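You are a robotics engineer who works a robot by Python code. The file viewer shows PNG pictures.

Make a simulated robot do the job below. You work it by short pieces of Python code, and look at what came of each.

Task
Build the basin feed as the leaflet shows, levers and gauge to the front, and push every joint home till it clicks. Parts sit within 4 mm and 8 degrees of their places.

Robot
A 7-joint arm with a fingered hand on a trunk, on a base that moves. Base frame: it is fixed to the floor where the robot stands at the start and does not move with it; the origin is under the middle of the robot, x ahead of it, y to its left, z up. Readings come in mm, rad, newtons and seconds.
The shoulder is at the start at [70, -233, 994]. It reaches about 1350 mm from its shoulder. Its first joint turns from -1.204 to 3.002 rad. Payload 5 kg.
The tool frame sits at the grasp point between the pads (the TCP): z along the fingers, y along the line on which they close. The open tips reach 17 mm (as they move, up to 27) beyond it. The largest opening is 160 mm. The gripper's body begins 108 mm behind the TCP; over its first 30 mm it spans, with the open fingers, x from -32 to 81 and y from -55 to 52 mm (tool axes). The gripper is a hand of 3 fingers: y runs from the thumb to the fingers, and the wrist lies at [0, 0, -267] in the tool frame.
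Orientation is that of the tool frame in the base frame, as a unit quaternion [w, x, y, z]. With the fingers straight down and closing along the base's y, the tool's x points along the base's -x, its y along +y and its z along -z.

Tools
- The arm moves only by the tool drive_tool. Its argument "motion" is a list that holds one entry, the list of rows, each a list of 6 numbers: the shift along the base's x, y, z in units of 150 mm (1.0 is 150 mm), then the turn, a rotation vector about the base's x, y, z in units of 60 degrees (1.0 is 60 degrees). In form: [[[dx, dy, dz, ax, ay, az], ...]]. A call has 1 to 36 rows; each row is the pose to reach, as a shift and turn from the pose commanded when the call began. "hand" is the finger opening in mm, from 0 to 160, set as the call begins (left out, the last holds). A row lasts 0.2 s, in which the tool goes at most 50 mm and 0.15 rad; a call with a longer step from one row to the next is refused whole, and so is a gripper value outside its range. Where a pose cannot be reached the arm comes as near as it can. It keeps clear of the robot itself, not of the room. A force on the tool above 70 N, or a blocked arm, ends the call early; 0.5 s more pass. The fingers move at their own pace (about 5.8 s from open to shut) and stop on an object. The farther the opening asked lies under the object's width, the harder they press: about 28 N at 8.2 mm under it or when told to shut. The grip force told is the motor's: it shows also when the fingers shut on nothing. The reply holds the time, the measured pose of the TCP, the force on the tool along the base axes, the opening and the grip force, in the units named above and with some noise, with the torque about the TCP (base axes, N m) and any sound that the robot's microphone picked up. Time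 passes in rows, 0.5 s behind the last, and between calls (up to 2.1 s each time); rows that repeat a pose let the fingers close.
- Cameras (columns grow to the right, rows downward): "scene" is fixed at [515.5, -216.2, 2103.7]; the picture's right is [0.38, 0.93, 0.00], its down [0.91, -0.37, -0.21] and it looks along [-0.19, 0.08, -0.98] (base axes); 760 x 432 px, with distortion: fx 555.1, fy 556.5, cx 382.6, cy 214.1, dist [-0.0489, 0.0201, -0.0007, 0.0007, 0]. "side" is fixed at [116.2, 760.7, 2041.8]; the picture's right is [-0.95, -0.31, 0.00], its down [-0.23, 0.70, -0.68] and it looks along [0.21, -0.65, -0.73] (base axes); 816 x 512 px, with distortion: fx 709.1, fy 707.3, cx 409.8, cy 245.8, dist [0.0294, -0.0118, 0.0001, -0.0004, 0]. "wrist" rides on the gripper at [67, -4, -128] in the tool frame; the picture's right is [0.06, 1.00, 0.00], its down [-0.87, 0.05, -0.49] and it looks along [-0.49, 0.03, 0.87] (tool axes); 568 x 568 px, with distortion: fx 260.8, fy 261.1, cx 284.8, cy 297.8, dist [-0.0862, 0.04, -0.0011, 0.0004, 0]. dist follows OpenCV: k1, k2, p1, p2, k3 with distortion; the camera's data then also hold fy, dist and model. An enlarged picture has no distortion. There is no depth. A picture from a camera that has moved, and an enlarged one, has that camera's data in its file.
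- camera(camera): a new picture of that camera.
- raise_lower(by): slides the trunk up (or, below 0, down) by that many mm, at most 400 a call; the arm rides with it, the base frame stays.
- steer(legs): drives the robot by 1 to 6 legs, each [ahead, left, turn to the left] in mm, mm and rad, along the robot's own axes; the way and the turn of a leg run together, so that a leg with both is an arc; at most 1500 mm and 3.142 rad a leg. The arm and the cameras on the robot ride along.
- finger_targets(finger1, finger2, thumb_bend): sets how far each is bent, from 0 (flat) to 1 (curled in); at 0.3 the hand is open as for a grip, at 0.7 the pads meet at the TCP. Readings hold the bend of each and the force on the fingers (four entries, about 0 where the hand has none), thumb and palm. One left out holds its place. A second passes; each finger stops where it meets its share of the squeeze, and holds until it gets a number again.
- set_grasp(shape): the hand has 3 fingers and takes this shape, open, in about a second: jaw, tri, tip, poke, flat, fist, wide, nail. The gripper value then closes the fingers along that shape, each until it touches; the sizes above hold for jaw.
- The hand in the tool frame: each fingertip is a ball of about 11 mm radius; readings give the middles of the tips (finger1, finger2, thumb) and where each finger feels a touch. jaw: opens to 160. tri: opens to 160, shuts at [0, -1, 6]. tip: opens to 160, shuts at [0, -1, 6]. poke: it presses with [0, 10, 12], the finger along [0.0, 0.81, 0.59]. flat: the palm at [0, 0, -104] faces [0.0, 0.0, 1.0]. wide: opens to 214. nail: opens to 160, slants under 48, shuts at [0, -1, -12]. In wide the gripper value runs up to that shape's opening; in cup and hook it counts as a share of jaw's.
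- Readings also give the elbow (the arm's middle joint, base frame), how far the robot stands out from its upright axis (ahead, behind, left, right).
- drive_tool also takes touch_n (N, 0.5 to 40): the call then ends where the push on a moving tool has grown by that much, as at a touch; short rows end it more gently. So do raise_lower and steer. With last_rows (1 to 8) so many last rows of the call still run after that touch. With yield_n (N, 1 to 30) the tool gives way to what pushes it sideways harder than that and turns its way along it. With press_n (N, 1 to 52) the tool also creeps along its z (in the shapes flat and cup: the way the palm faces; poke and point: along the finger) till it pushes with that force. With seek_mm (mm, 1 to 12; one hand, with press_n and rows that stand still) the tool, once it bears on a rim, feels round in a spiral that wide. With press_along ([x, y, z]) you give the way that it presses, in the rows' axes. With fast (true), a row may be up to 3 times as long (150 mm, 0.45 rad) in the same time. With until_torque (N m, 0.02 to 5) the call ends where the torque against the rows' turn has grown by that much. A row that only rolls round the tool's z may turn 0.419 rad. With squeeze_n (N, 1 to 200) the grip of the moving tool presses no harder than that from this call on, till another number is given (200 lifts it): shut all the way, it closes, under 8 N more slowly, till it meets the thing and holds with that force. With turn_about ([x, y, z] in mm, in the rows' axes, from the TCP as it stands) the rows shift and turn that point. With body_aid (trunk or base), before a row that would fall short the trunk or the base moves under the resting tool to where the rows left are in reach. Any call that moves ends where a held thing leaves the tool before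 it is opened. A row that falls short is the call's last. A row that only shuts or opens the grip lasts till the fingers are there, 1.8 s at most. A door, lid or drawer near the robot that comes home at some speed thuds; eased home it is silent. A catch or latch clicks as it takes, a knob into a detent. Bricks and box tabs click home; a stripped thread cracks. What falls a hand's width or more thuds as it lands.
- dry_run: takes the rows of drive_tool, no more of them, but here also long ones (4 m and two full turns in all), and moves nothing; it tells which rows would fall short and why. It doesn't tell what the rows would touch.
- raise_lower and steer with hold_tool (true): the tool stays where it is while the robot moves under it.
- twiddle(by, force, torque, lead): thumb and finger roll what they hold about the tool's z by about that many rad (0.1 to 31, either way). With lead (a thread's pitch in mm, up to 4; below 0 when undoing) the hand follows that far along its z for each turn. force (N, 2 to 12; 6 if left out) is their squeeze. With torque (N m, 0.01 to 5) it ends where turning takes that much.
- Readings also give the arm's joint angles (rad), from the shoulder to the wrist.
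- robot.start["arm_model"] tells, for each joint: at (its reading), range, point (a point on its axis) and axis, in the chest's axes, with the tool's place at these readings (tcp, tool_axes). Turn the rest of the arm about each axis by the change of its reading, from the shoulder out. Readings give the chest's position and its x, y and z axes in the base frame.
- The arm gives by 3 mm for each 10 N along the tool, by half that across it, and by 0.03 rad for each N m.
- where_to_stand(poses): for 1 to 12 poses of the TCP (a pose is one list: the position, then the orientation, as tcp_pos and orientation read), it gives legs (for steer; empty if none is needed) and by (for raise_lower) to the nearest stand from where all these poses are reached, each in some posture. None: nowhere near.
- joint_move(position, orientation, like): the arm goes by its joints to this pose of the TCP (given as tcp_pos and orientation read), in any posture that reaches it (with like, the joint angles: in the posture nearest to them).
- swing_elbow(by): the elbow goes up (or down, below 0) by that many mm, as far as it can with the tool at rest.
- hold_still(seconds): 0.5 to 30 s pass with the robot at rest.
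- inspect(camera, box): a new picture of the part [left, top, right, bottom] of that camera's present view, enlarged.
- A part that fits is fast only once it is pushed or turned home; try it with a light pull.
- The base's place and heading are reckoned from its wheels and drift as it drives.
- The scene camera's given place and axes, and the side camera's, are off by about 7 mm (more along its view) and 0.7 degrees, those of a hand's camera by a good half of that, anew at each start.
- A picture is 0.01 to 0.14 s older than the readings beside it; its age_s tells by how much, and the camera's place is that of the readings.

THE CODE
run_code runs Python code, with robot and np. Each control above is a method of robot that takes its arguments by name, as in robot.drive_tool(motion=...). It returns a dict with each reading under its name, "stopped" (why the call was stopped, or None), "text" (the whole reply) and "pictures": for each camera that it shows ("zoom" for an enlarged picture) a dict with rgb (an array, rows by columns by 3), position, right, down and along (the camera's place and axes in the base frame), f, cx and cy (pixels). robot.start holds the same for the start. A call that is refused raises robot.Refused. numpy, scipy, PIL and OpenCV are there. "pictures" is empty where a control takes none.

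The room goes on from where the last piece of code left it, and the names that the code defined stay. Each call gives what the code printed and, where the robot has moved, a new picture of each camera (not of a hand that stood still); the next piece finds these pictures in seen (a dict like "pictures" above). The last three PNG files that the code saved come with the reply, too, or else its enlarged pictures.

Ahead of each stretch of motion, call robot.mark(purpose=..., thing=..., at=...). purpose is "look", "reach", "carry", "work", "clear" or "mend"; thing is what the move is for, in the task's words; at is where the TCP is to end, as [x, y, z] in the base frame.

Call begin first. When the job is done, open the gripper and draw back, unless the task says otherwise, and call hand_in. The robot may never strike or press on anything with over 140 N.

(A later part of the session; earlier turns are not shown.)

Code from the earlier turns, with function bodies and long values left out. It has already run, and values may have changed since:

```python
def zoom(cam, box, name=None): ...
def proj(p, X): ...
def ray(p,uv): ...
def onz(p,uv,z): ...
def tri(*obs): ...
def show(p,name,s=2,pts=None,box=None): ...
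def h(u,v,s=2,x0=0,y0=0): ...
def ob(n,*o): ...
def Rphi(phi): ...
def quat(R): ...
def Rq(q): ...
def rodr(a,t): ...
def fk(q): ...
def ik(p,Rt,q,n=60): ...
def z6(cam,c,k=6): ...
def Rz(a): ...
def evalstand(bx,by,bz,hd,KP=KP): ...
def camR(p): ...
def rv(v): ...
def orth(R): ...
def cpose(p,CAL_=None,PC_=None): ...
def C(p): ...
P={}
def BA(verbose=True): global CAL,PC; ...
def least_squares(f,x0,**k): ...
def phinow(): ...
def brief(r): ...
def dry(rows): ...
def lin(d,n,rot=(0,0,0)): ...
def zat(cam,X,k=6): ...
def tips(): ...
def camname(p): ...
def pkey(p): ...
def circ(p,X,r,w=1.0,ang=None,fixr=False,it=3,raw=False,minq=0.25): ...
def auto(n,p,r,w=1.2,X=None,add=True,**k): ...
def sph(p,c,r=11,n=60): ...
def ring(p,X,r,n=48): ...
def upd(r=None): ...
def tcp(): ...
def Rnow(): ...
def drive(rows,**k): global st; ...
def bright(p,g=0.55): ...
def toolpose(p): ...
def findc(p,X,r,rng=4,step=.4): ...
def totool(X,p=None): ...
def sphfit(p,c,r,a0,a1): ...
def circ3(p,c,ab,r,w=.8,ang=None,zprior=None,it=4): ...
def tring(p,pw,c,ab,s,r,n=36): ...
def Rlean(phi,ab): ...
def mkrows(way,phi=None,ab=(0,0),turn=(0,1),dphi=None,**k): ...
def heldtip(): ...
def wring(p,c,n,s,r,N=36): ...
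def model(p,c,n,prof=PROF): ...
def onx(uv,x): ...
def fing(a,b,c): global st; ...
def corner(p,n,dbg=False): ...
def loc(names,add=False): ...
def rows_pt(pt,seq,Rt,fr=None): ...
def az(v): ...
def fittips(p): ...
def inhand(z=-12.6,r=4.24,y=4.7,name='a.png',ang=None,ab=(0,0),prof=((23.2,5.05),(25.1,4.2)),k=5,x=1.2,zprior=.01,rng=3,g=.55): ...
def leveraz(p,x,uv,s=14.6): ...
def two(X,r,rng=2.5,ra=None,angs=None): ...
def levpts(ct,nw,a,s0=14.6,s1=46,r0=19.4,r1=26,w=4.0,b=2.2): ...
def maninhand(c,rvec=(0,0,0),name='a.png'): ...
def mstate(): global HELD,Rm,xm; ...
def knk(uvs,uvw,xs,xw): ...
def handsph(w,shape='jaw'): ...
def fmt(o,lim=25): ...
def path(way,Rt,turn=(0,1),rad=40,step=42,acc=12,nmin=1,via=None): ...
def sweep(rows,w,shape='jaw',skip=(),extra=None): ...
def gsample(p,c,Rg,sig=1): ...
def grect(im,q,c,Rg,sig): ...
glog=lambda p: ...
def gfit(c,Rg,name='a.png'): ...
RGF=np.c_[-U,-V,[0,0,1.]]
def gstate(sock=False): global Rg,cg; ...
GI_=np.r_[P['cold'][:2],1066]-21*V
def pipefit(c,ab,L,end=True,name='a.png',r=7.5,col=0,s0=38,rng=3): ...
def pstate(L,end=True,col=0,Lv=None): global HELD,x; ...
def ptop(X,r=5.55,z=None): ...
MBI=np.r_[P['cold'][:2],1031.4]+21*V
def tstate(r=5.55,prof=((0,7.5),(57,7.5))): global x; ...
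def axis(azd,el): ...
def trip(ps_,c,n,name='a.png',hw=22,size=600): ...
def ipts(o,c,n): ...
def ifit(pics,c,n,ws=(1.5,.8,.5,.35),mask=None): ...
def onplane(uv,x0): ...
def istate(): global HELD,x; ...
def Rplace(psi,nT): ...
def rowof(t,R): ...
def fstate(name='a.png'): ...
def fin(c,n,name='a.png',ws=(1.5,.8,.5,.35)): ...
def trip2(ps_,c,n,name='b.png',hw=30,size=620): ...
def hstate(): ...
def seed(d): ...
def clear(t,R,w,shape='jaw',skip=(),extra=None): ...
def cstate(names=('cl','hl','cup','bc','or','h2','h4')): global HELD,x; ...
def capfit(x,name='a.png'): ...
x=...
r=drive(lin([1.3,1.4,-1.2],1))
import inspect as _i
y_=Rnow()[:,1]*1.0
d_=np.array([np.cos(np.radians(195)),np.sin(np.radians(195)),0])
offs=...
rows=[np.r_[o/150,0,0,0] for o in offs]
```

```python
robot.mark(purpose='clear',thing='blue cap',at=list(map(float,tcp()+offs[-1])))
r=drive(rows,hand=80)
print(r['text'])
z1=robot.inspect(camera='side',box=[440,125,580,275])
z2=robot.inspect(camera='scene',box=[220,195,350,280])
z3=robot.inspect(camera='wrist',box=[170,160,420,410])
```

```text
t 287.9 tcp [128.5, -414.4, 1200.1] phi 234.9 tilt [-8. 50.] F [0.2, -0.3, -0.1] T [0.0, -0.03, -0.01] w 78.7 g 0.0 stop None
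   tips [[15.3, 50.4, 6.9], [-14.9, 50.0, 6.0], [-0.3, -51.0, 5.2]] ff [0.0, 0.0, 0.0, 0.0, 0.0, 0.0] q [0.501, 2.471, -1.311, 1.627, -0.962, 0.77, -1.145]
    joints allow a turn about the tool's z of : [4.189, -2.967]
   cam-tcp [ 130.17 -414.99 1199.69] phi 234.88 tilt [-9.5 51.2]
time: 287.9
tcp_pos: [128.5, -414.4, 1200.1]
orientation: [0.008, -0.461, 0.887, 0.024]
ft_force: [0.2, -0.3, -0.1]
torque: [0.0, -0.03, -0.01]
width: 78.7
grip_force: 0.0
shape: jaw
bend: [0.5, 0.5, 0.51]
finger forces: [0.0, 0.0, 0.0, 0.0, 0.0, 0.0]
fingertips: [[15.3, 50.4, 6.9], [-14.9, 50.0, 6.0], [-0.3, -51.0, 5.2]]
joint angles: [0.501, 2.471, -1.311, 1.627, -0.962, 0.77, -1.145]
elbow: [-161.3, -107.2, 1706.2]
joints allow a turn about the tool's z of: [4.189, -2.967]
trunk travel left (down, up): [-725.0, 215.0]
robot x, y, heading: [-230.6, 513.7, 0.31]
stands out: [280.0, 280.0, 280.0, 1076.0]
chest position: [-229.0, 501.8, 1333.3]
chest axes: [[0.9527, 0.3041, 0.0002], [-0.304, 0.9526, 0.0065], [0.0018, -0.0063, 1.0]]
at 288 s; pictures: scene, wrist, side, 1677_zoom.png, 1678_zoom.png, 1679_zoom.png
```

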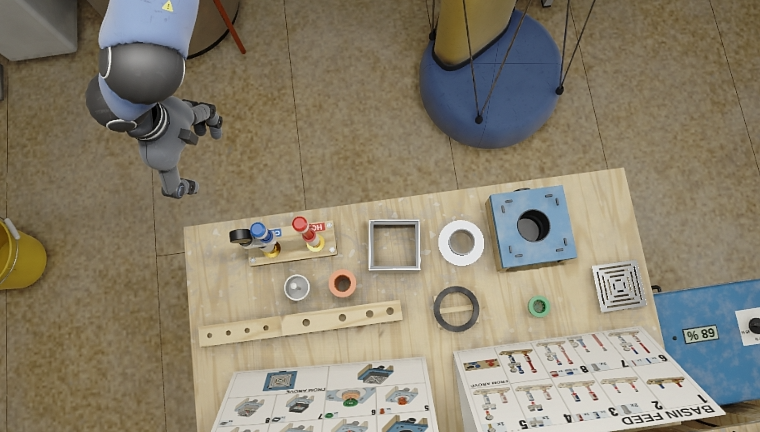

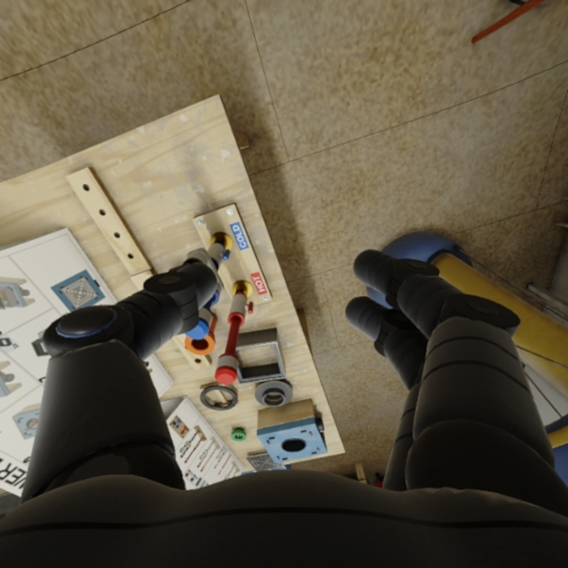

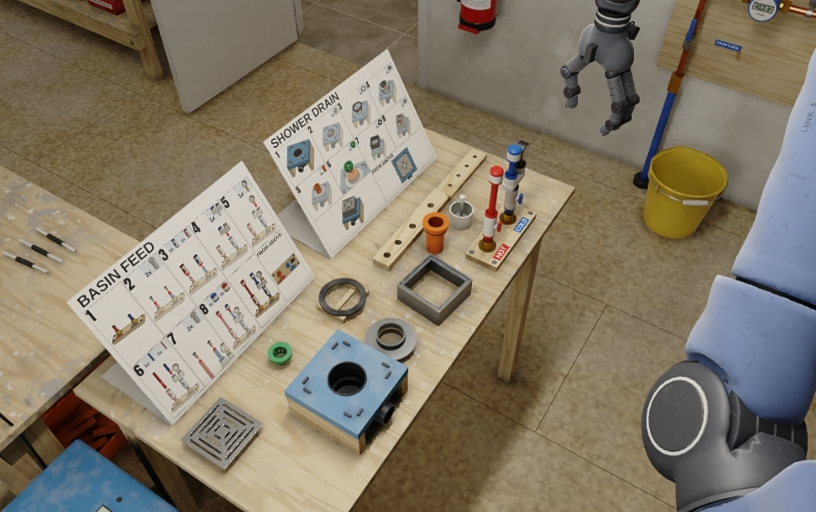

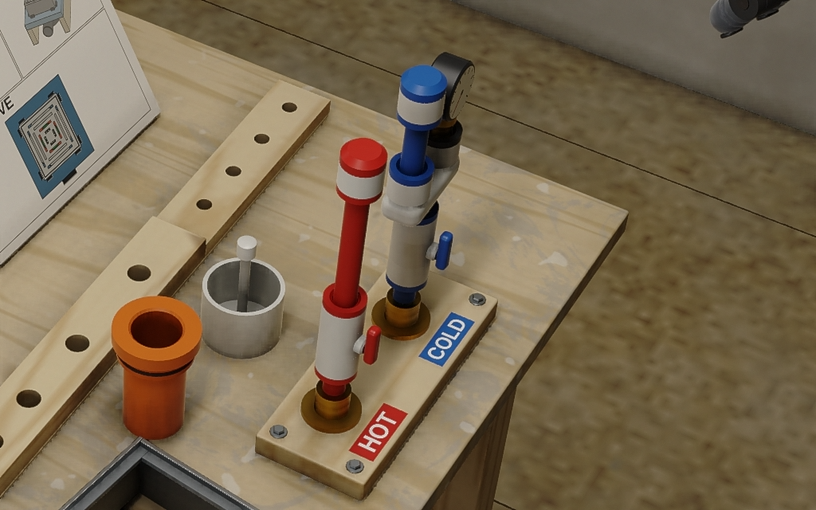

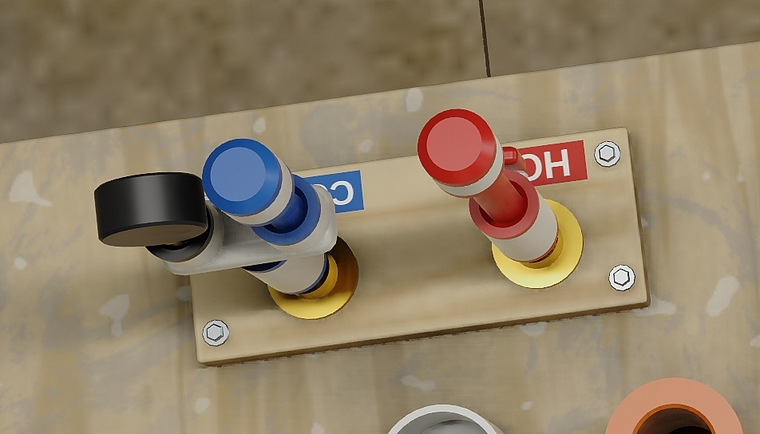

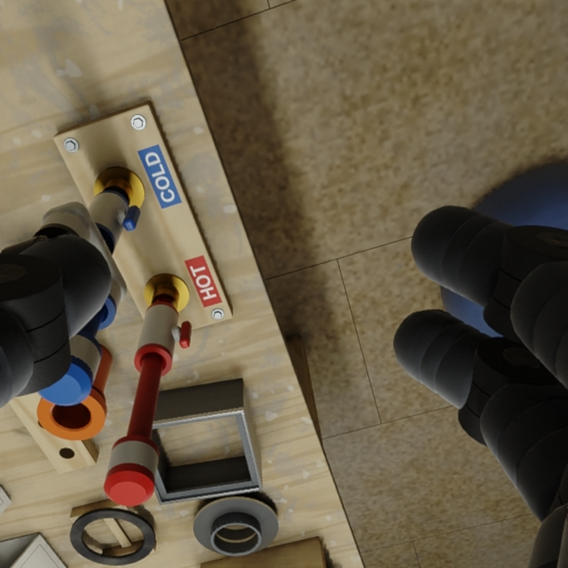

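```python
Xb=two(np.array([261.5,-378.1,1104.5]),9.98); print('blue',Xb,'ideal',MBI)
Xr=two(np.array(P['rct']),9.98); print('red',Xr,'ideal',P['hot'])
print(GI_,RGF)
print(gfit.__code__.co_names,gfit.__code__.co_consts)
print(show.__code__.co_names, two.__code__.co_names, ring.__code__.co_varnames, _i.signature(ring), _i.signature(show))
print({k:np.round(v,1).tolist() for k,v in P.items()})
```

```text
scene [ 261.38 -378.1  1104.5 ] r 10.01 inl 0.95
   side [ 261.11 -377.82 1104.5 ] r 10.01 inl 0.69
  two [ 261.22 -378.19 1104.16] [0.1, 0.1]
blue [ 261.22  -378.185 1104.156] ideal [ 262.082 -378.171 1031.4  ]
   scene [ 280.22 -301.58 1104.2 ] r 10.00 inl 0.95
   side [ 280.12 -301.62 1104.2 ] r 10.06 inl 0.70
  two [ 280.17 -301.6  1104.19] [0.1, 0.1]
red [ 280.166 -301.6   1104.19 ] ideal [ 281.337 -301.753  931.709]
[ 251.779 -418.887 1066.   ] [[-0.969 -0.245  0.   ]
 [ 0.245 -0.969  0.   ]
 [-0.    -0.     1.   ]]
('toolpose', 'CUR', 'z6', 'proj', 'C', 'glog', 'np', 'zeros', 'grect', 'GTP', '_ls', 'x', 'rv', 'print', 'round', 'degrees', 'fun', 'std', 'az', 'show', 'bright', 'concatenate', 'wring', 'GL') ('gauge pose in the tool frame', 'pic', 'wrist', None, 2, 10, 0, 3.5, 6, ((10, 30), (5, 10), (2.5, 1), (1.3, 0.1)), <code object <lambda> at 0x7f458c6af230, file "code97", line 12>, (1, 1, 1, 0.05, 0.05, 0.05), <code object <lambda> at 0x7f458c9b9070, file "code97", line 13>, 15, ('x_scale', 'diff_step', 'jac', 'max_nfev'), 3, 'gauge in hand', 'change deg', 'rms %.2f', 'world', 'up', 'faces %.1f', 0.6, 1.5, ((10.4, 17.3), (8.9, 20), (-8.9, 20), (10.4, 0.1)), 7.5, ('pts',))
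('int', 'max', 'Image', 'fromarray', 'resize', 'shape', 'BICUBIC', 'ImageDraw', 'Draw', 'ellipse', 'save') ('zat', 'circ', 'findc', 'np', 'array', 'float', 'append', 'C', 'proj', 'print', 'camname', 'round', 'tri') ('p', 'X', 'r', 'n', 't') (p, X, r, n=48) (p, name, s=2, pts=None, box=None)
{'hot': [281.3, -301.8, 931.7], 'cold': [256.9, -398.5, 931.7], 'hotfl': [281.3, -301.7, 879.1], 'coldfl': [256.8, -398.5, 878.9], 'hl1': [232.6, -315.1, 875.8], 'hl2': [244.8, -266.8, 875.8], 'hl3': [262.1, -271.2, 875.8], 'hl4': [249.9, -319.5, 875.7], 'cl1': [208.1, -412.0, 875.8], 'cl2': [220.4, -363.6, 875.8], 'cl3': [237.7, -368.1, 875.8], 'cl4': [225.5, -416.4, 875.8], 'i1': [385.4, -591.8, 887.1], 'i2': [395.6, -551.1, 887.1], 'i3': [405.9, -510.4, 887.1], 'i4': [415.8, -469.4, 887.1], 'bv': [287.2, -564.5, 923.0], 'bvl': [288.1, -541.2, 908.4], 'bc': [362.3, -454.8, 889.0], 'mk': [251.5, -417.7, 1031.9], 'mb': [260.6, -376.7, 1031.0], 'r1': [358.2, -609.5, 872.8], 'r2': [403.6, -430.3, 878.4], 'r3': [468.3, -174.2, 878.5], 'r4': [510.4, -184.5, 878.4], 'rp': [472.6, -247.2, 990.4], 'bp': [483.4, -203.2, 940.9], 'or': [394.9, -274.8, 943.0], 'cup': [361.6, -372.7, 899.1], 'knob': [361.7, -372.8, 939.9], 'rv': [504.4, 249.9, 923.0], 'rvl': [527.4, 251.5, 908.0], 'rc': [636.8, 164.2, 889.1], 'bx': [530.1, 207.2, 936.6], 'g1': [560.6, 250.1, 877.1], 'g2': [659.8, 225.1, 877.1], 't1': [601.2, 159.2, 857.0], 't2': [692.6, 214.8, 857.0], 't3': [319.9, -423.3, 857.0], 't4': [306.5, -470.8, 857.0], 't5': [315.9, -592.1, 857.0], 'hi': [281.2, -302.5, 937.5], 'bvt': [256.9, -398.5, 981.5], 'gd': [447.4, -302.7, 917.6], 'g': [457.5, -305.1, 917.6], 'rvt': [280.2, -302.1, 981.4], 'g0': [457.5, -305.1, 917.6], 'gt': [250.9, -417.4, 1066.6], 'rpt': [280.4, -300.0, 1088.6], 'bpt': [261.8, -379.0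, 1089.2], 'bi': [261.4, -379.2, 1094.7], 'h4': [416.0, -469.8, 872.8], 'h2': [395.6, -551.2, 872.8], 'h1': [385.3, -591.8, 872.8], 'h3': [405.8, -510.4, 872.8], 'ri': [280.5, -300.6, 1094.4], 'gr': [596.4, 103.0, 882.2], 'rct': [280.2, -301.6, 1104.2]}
at 288 s; pictures: 1682_zoom.png, 1683_zoom.png, 1684_zoom.png
```

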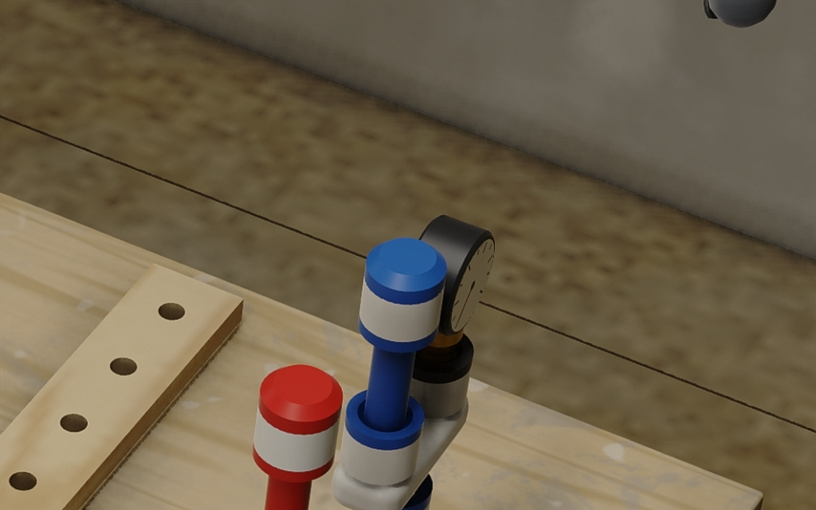

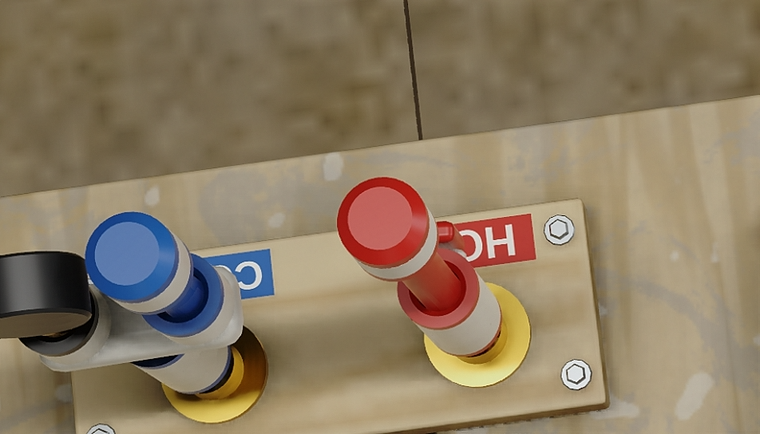

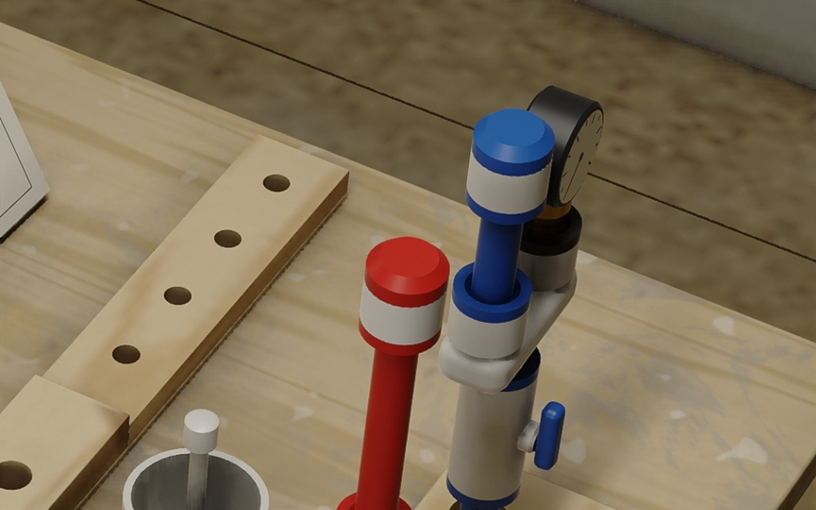

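```python
def gpts(c,R):
    t=np.linspace(0,2*np.pi,60,endpoint=False); out=[]
    for xx,rr in ((10.4,17.3),(8.9,20),(-8.9,20),(10.4,0.1)):
        out.append(c+(R@np.array([np.full_like(t,xx),rr*np.cos(t),rr*np.sin(t)])).T)
    return np.concatenate(out)
ims=[]
for cam,nm in (('scene','a.png'),('side','b.png')):
    z=zat(cam,GI_)
    try: pp=proj(z,gpts(GI_,RGF))
    except Exception as e:
        print(e); pp=proj(C(z),gpts(GI_,RGF))
    pp2=proj(C(z),gpts(GI_,RGF))
    print(np.abs(pp-pp2).max())
    c0=pp2.mean(0)
    show(bright(z,0.6,1.2) if False else z,nm,4,pts=pp2,box=[int(c0[0]-110),int(c0[1]-100),int(c0[0]+110),int(c0[1]+120)])
zl=robot.inspect(camera='scene',box=[450,325,640,432])
from PIL import Image
im=Image.fromarray(zl['pictures']['zoom']['rgb']).rotate(180).resize((1520,868),Image.BICUBIC); im.save('c.png')
```

```text
55.15050005780313
32.577170314099874
at 288 s; pictures: a.png, b.png, c.png
```

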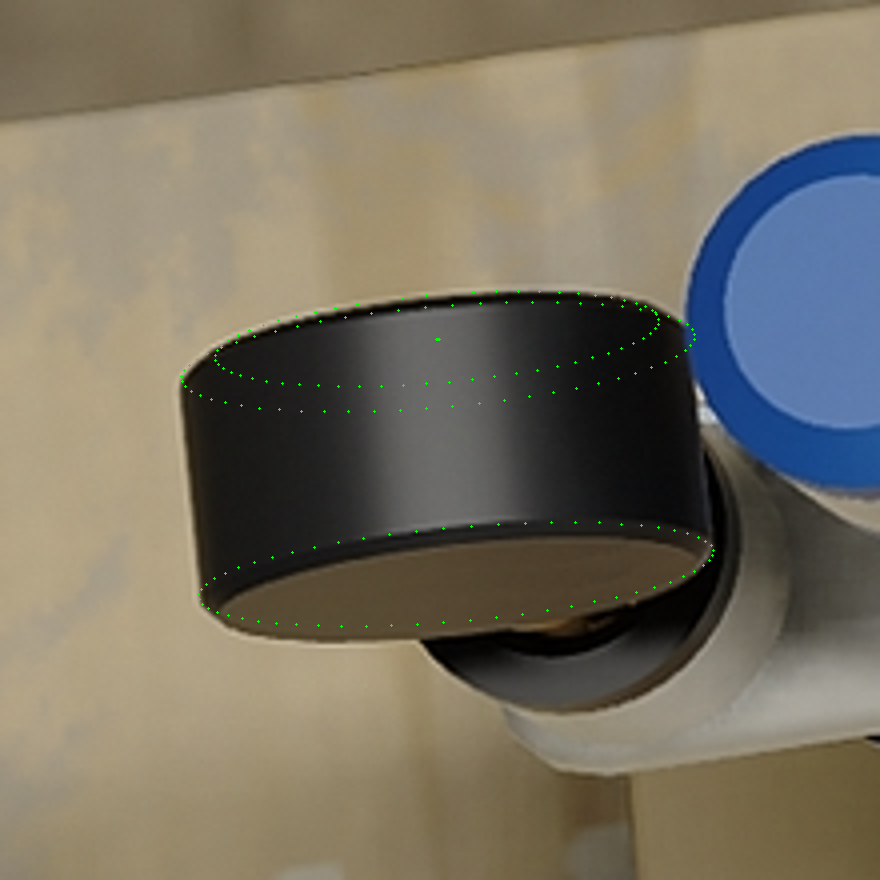

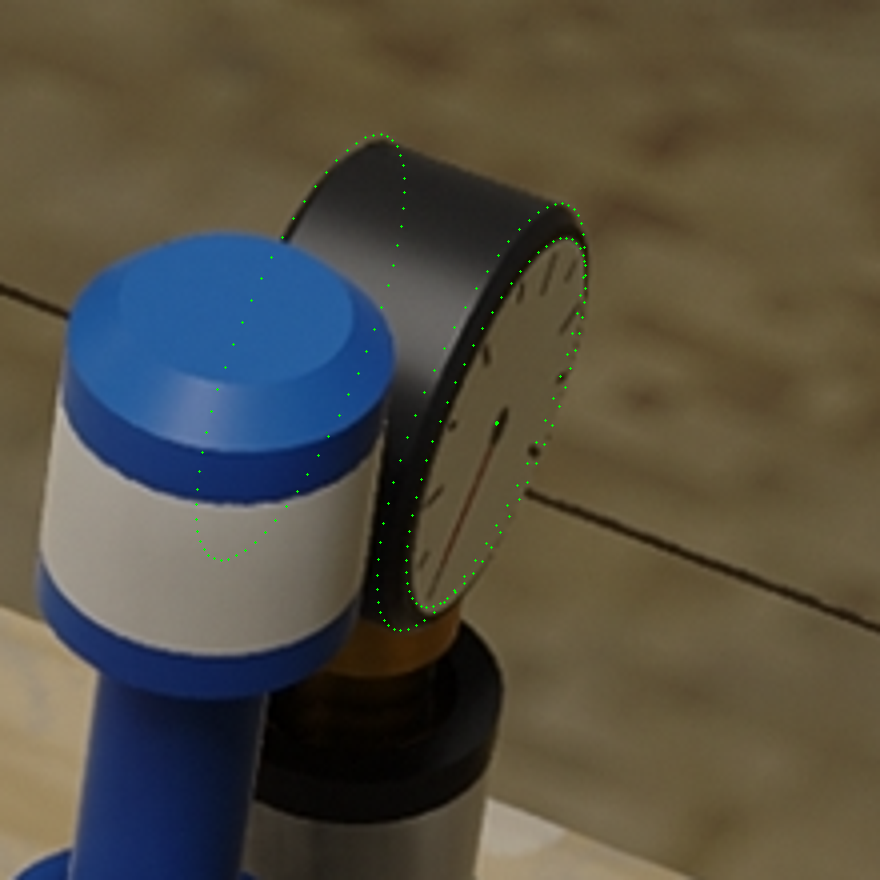

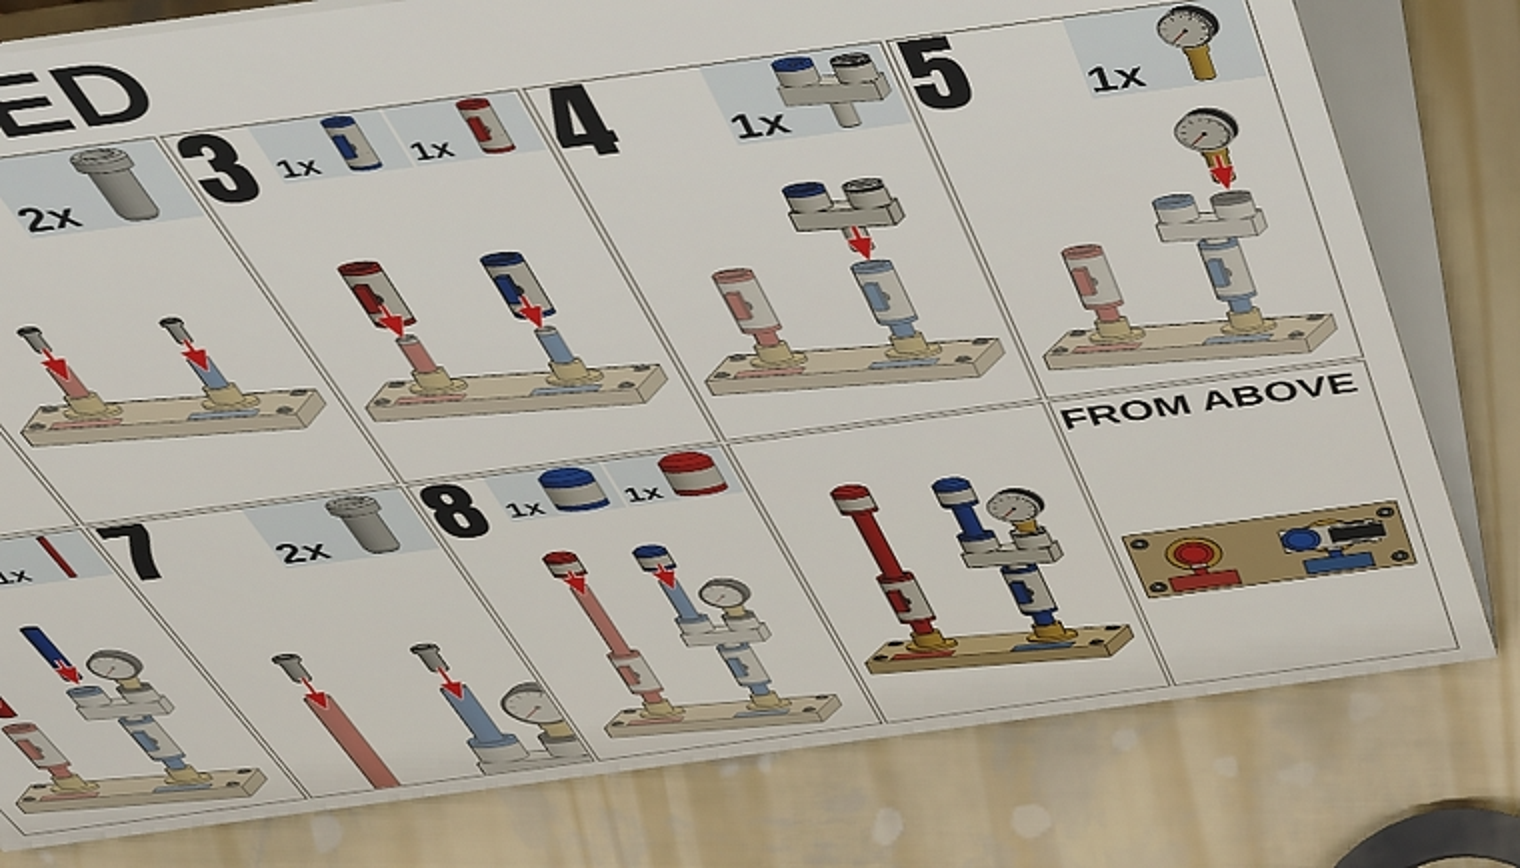

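```python
s0=robot.start['pictures']
a=robot.camera(camera='scene')['pictures']['scene']['rgb']; b=robot.camera(camera='side')['pictures']['side']['rgb']
Image.fromarray(np.vstack([s0['scene']['rgb'],a])).resize((1140,1296),Image.BICUBIC).save('a.png')
Image.fromarray(np.vstack([s0['side']['rgb'],b])).save('b.png')
d=np.abs(s0['scene']['rgb'].astype(int)-a.astype(int)).max(2)
Image.fromarray(np.clip(d*2,0,255).astype(np.uint8)).resize((1520,864),Image.BICUBIC).save('c.png')
```

```text
at 288 s; pictures: a.png, b.png, c.png
```

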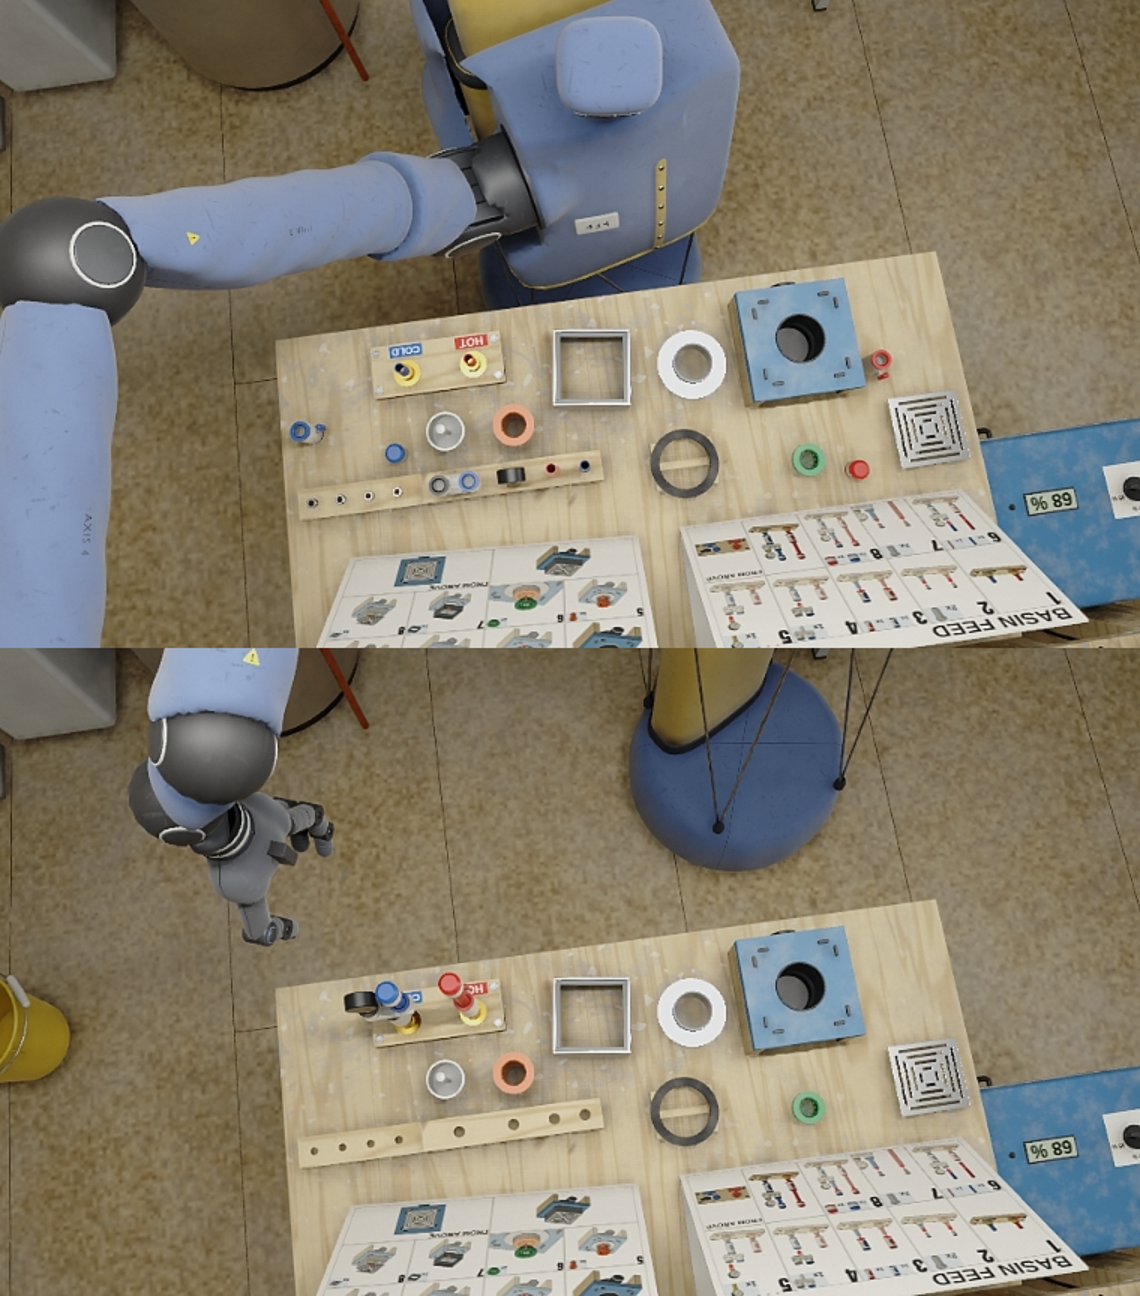

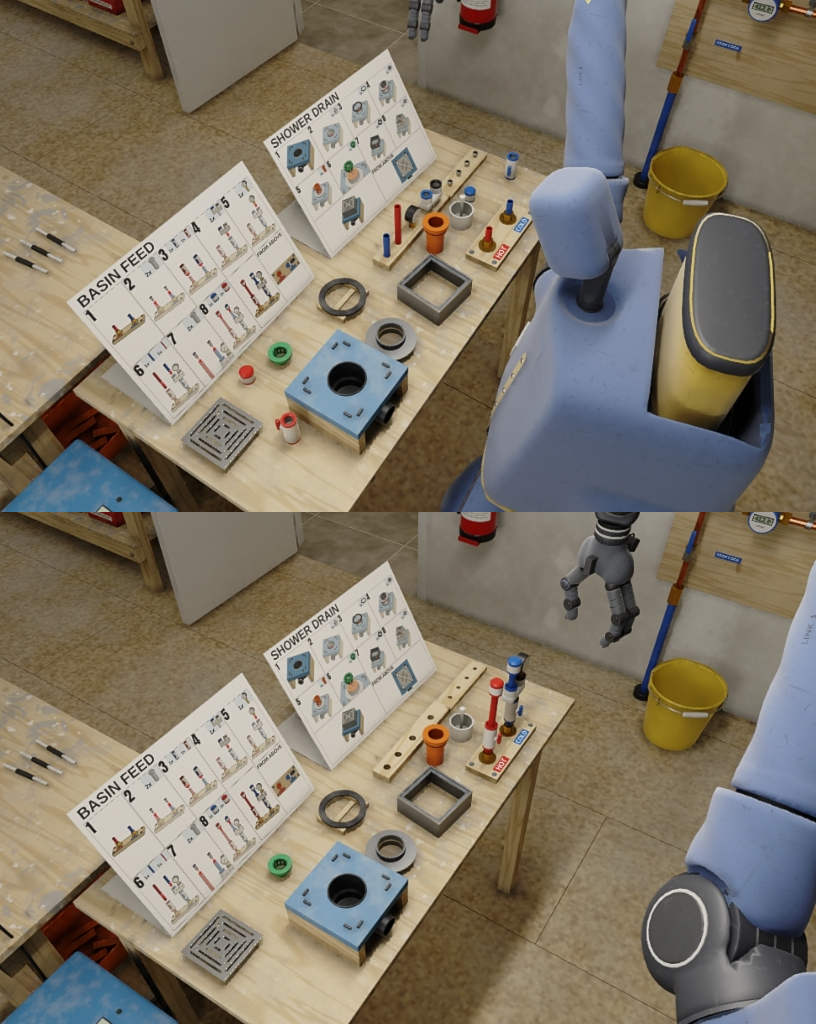

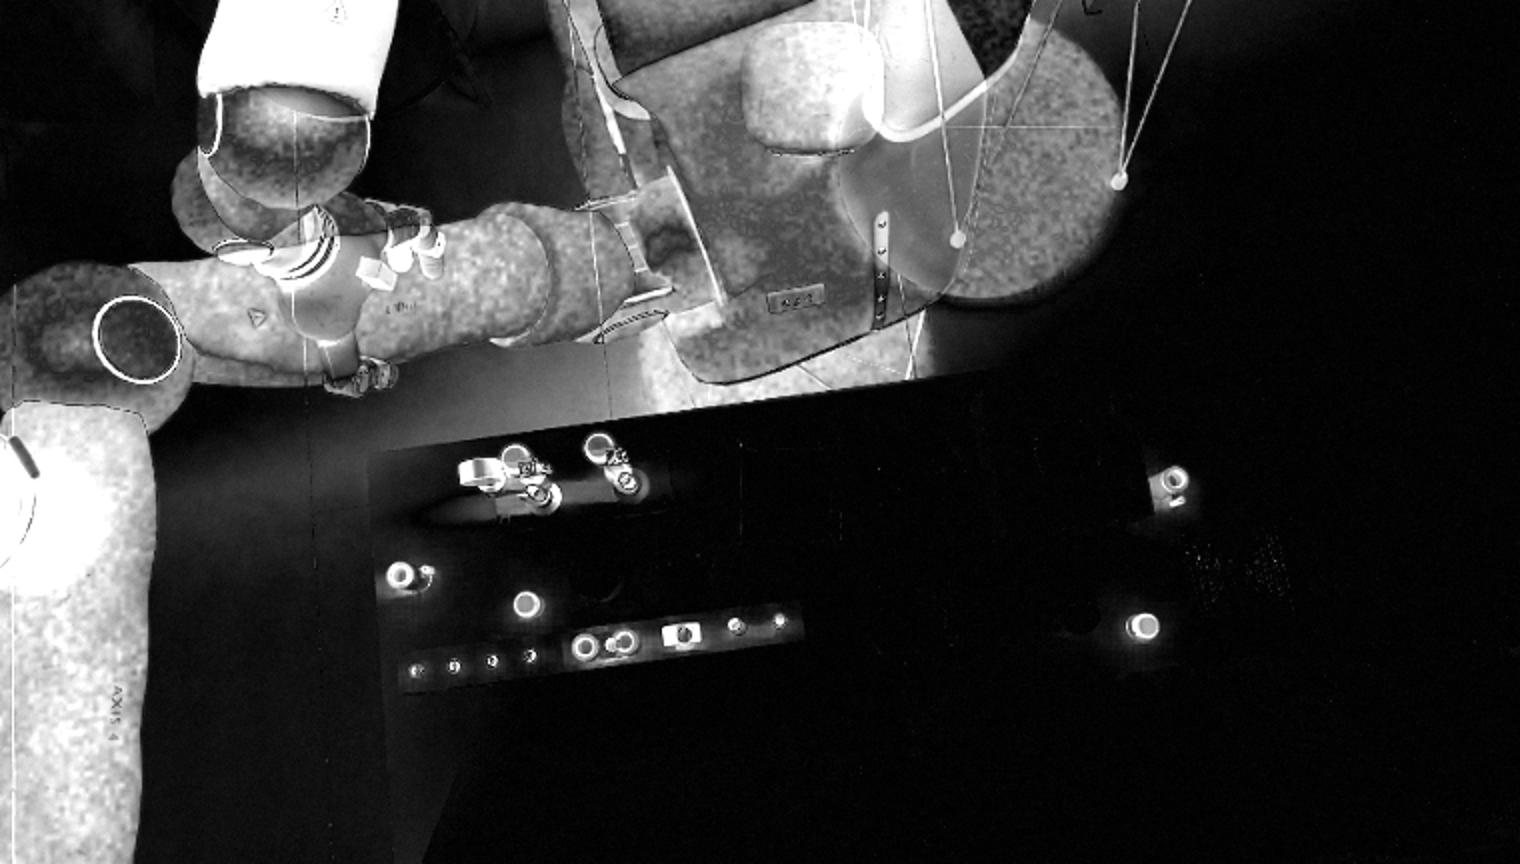

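Request:
hand_in()

```text
Handed in.
```

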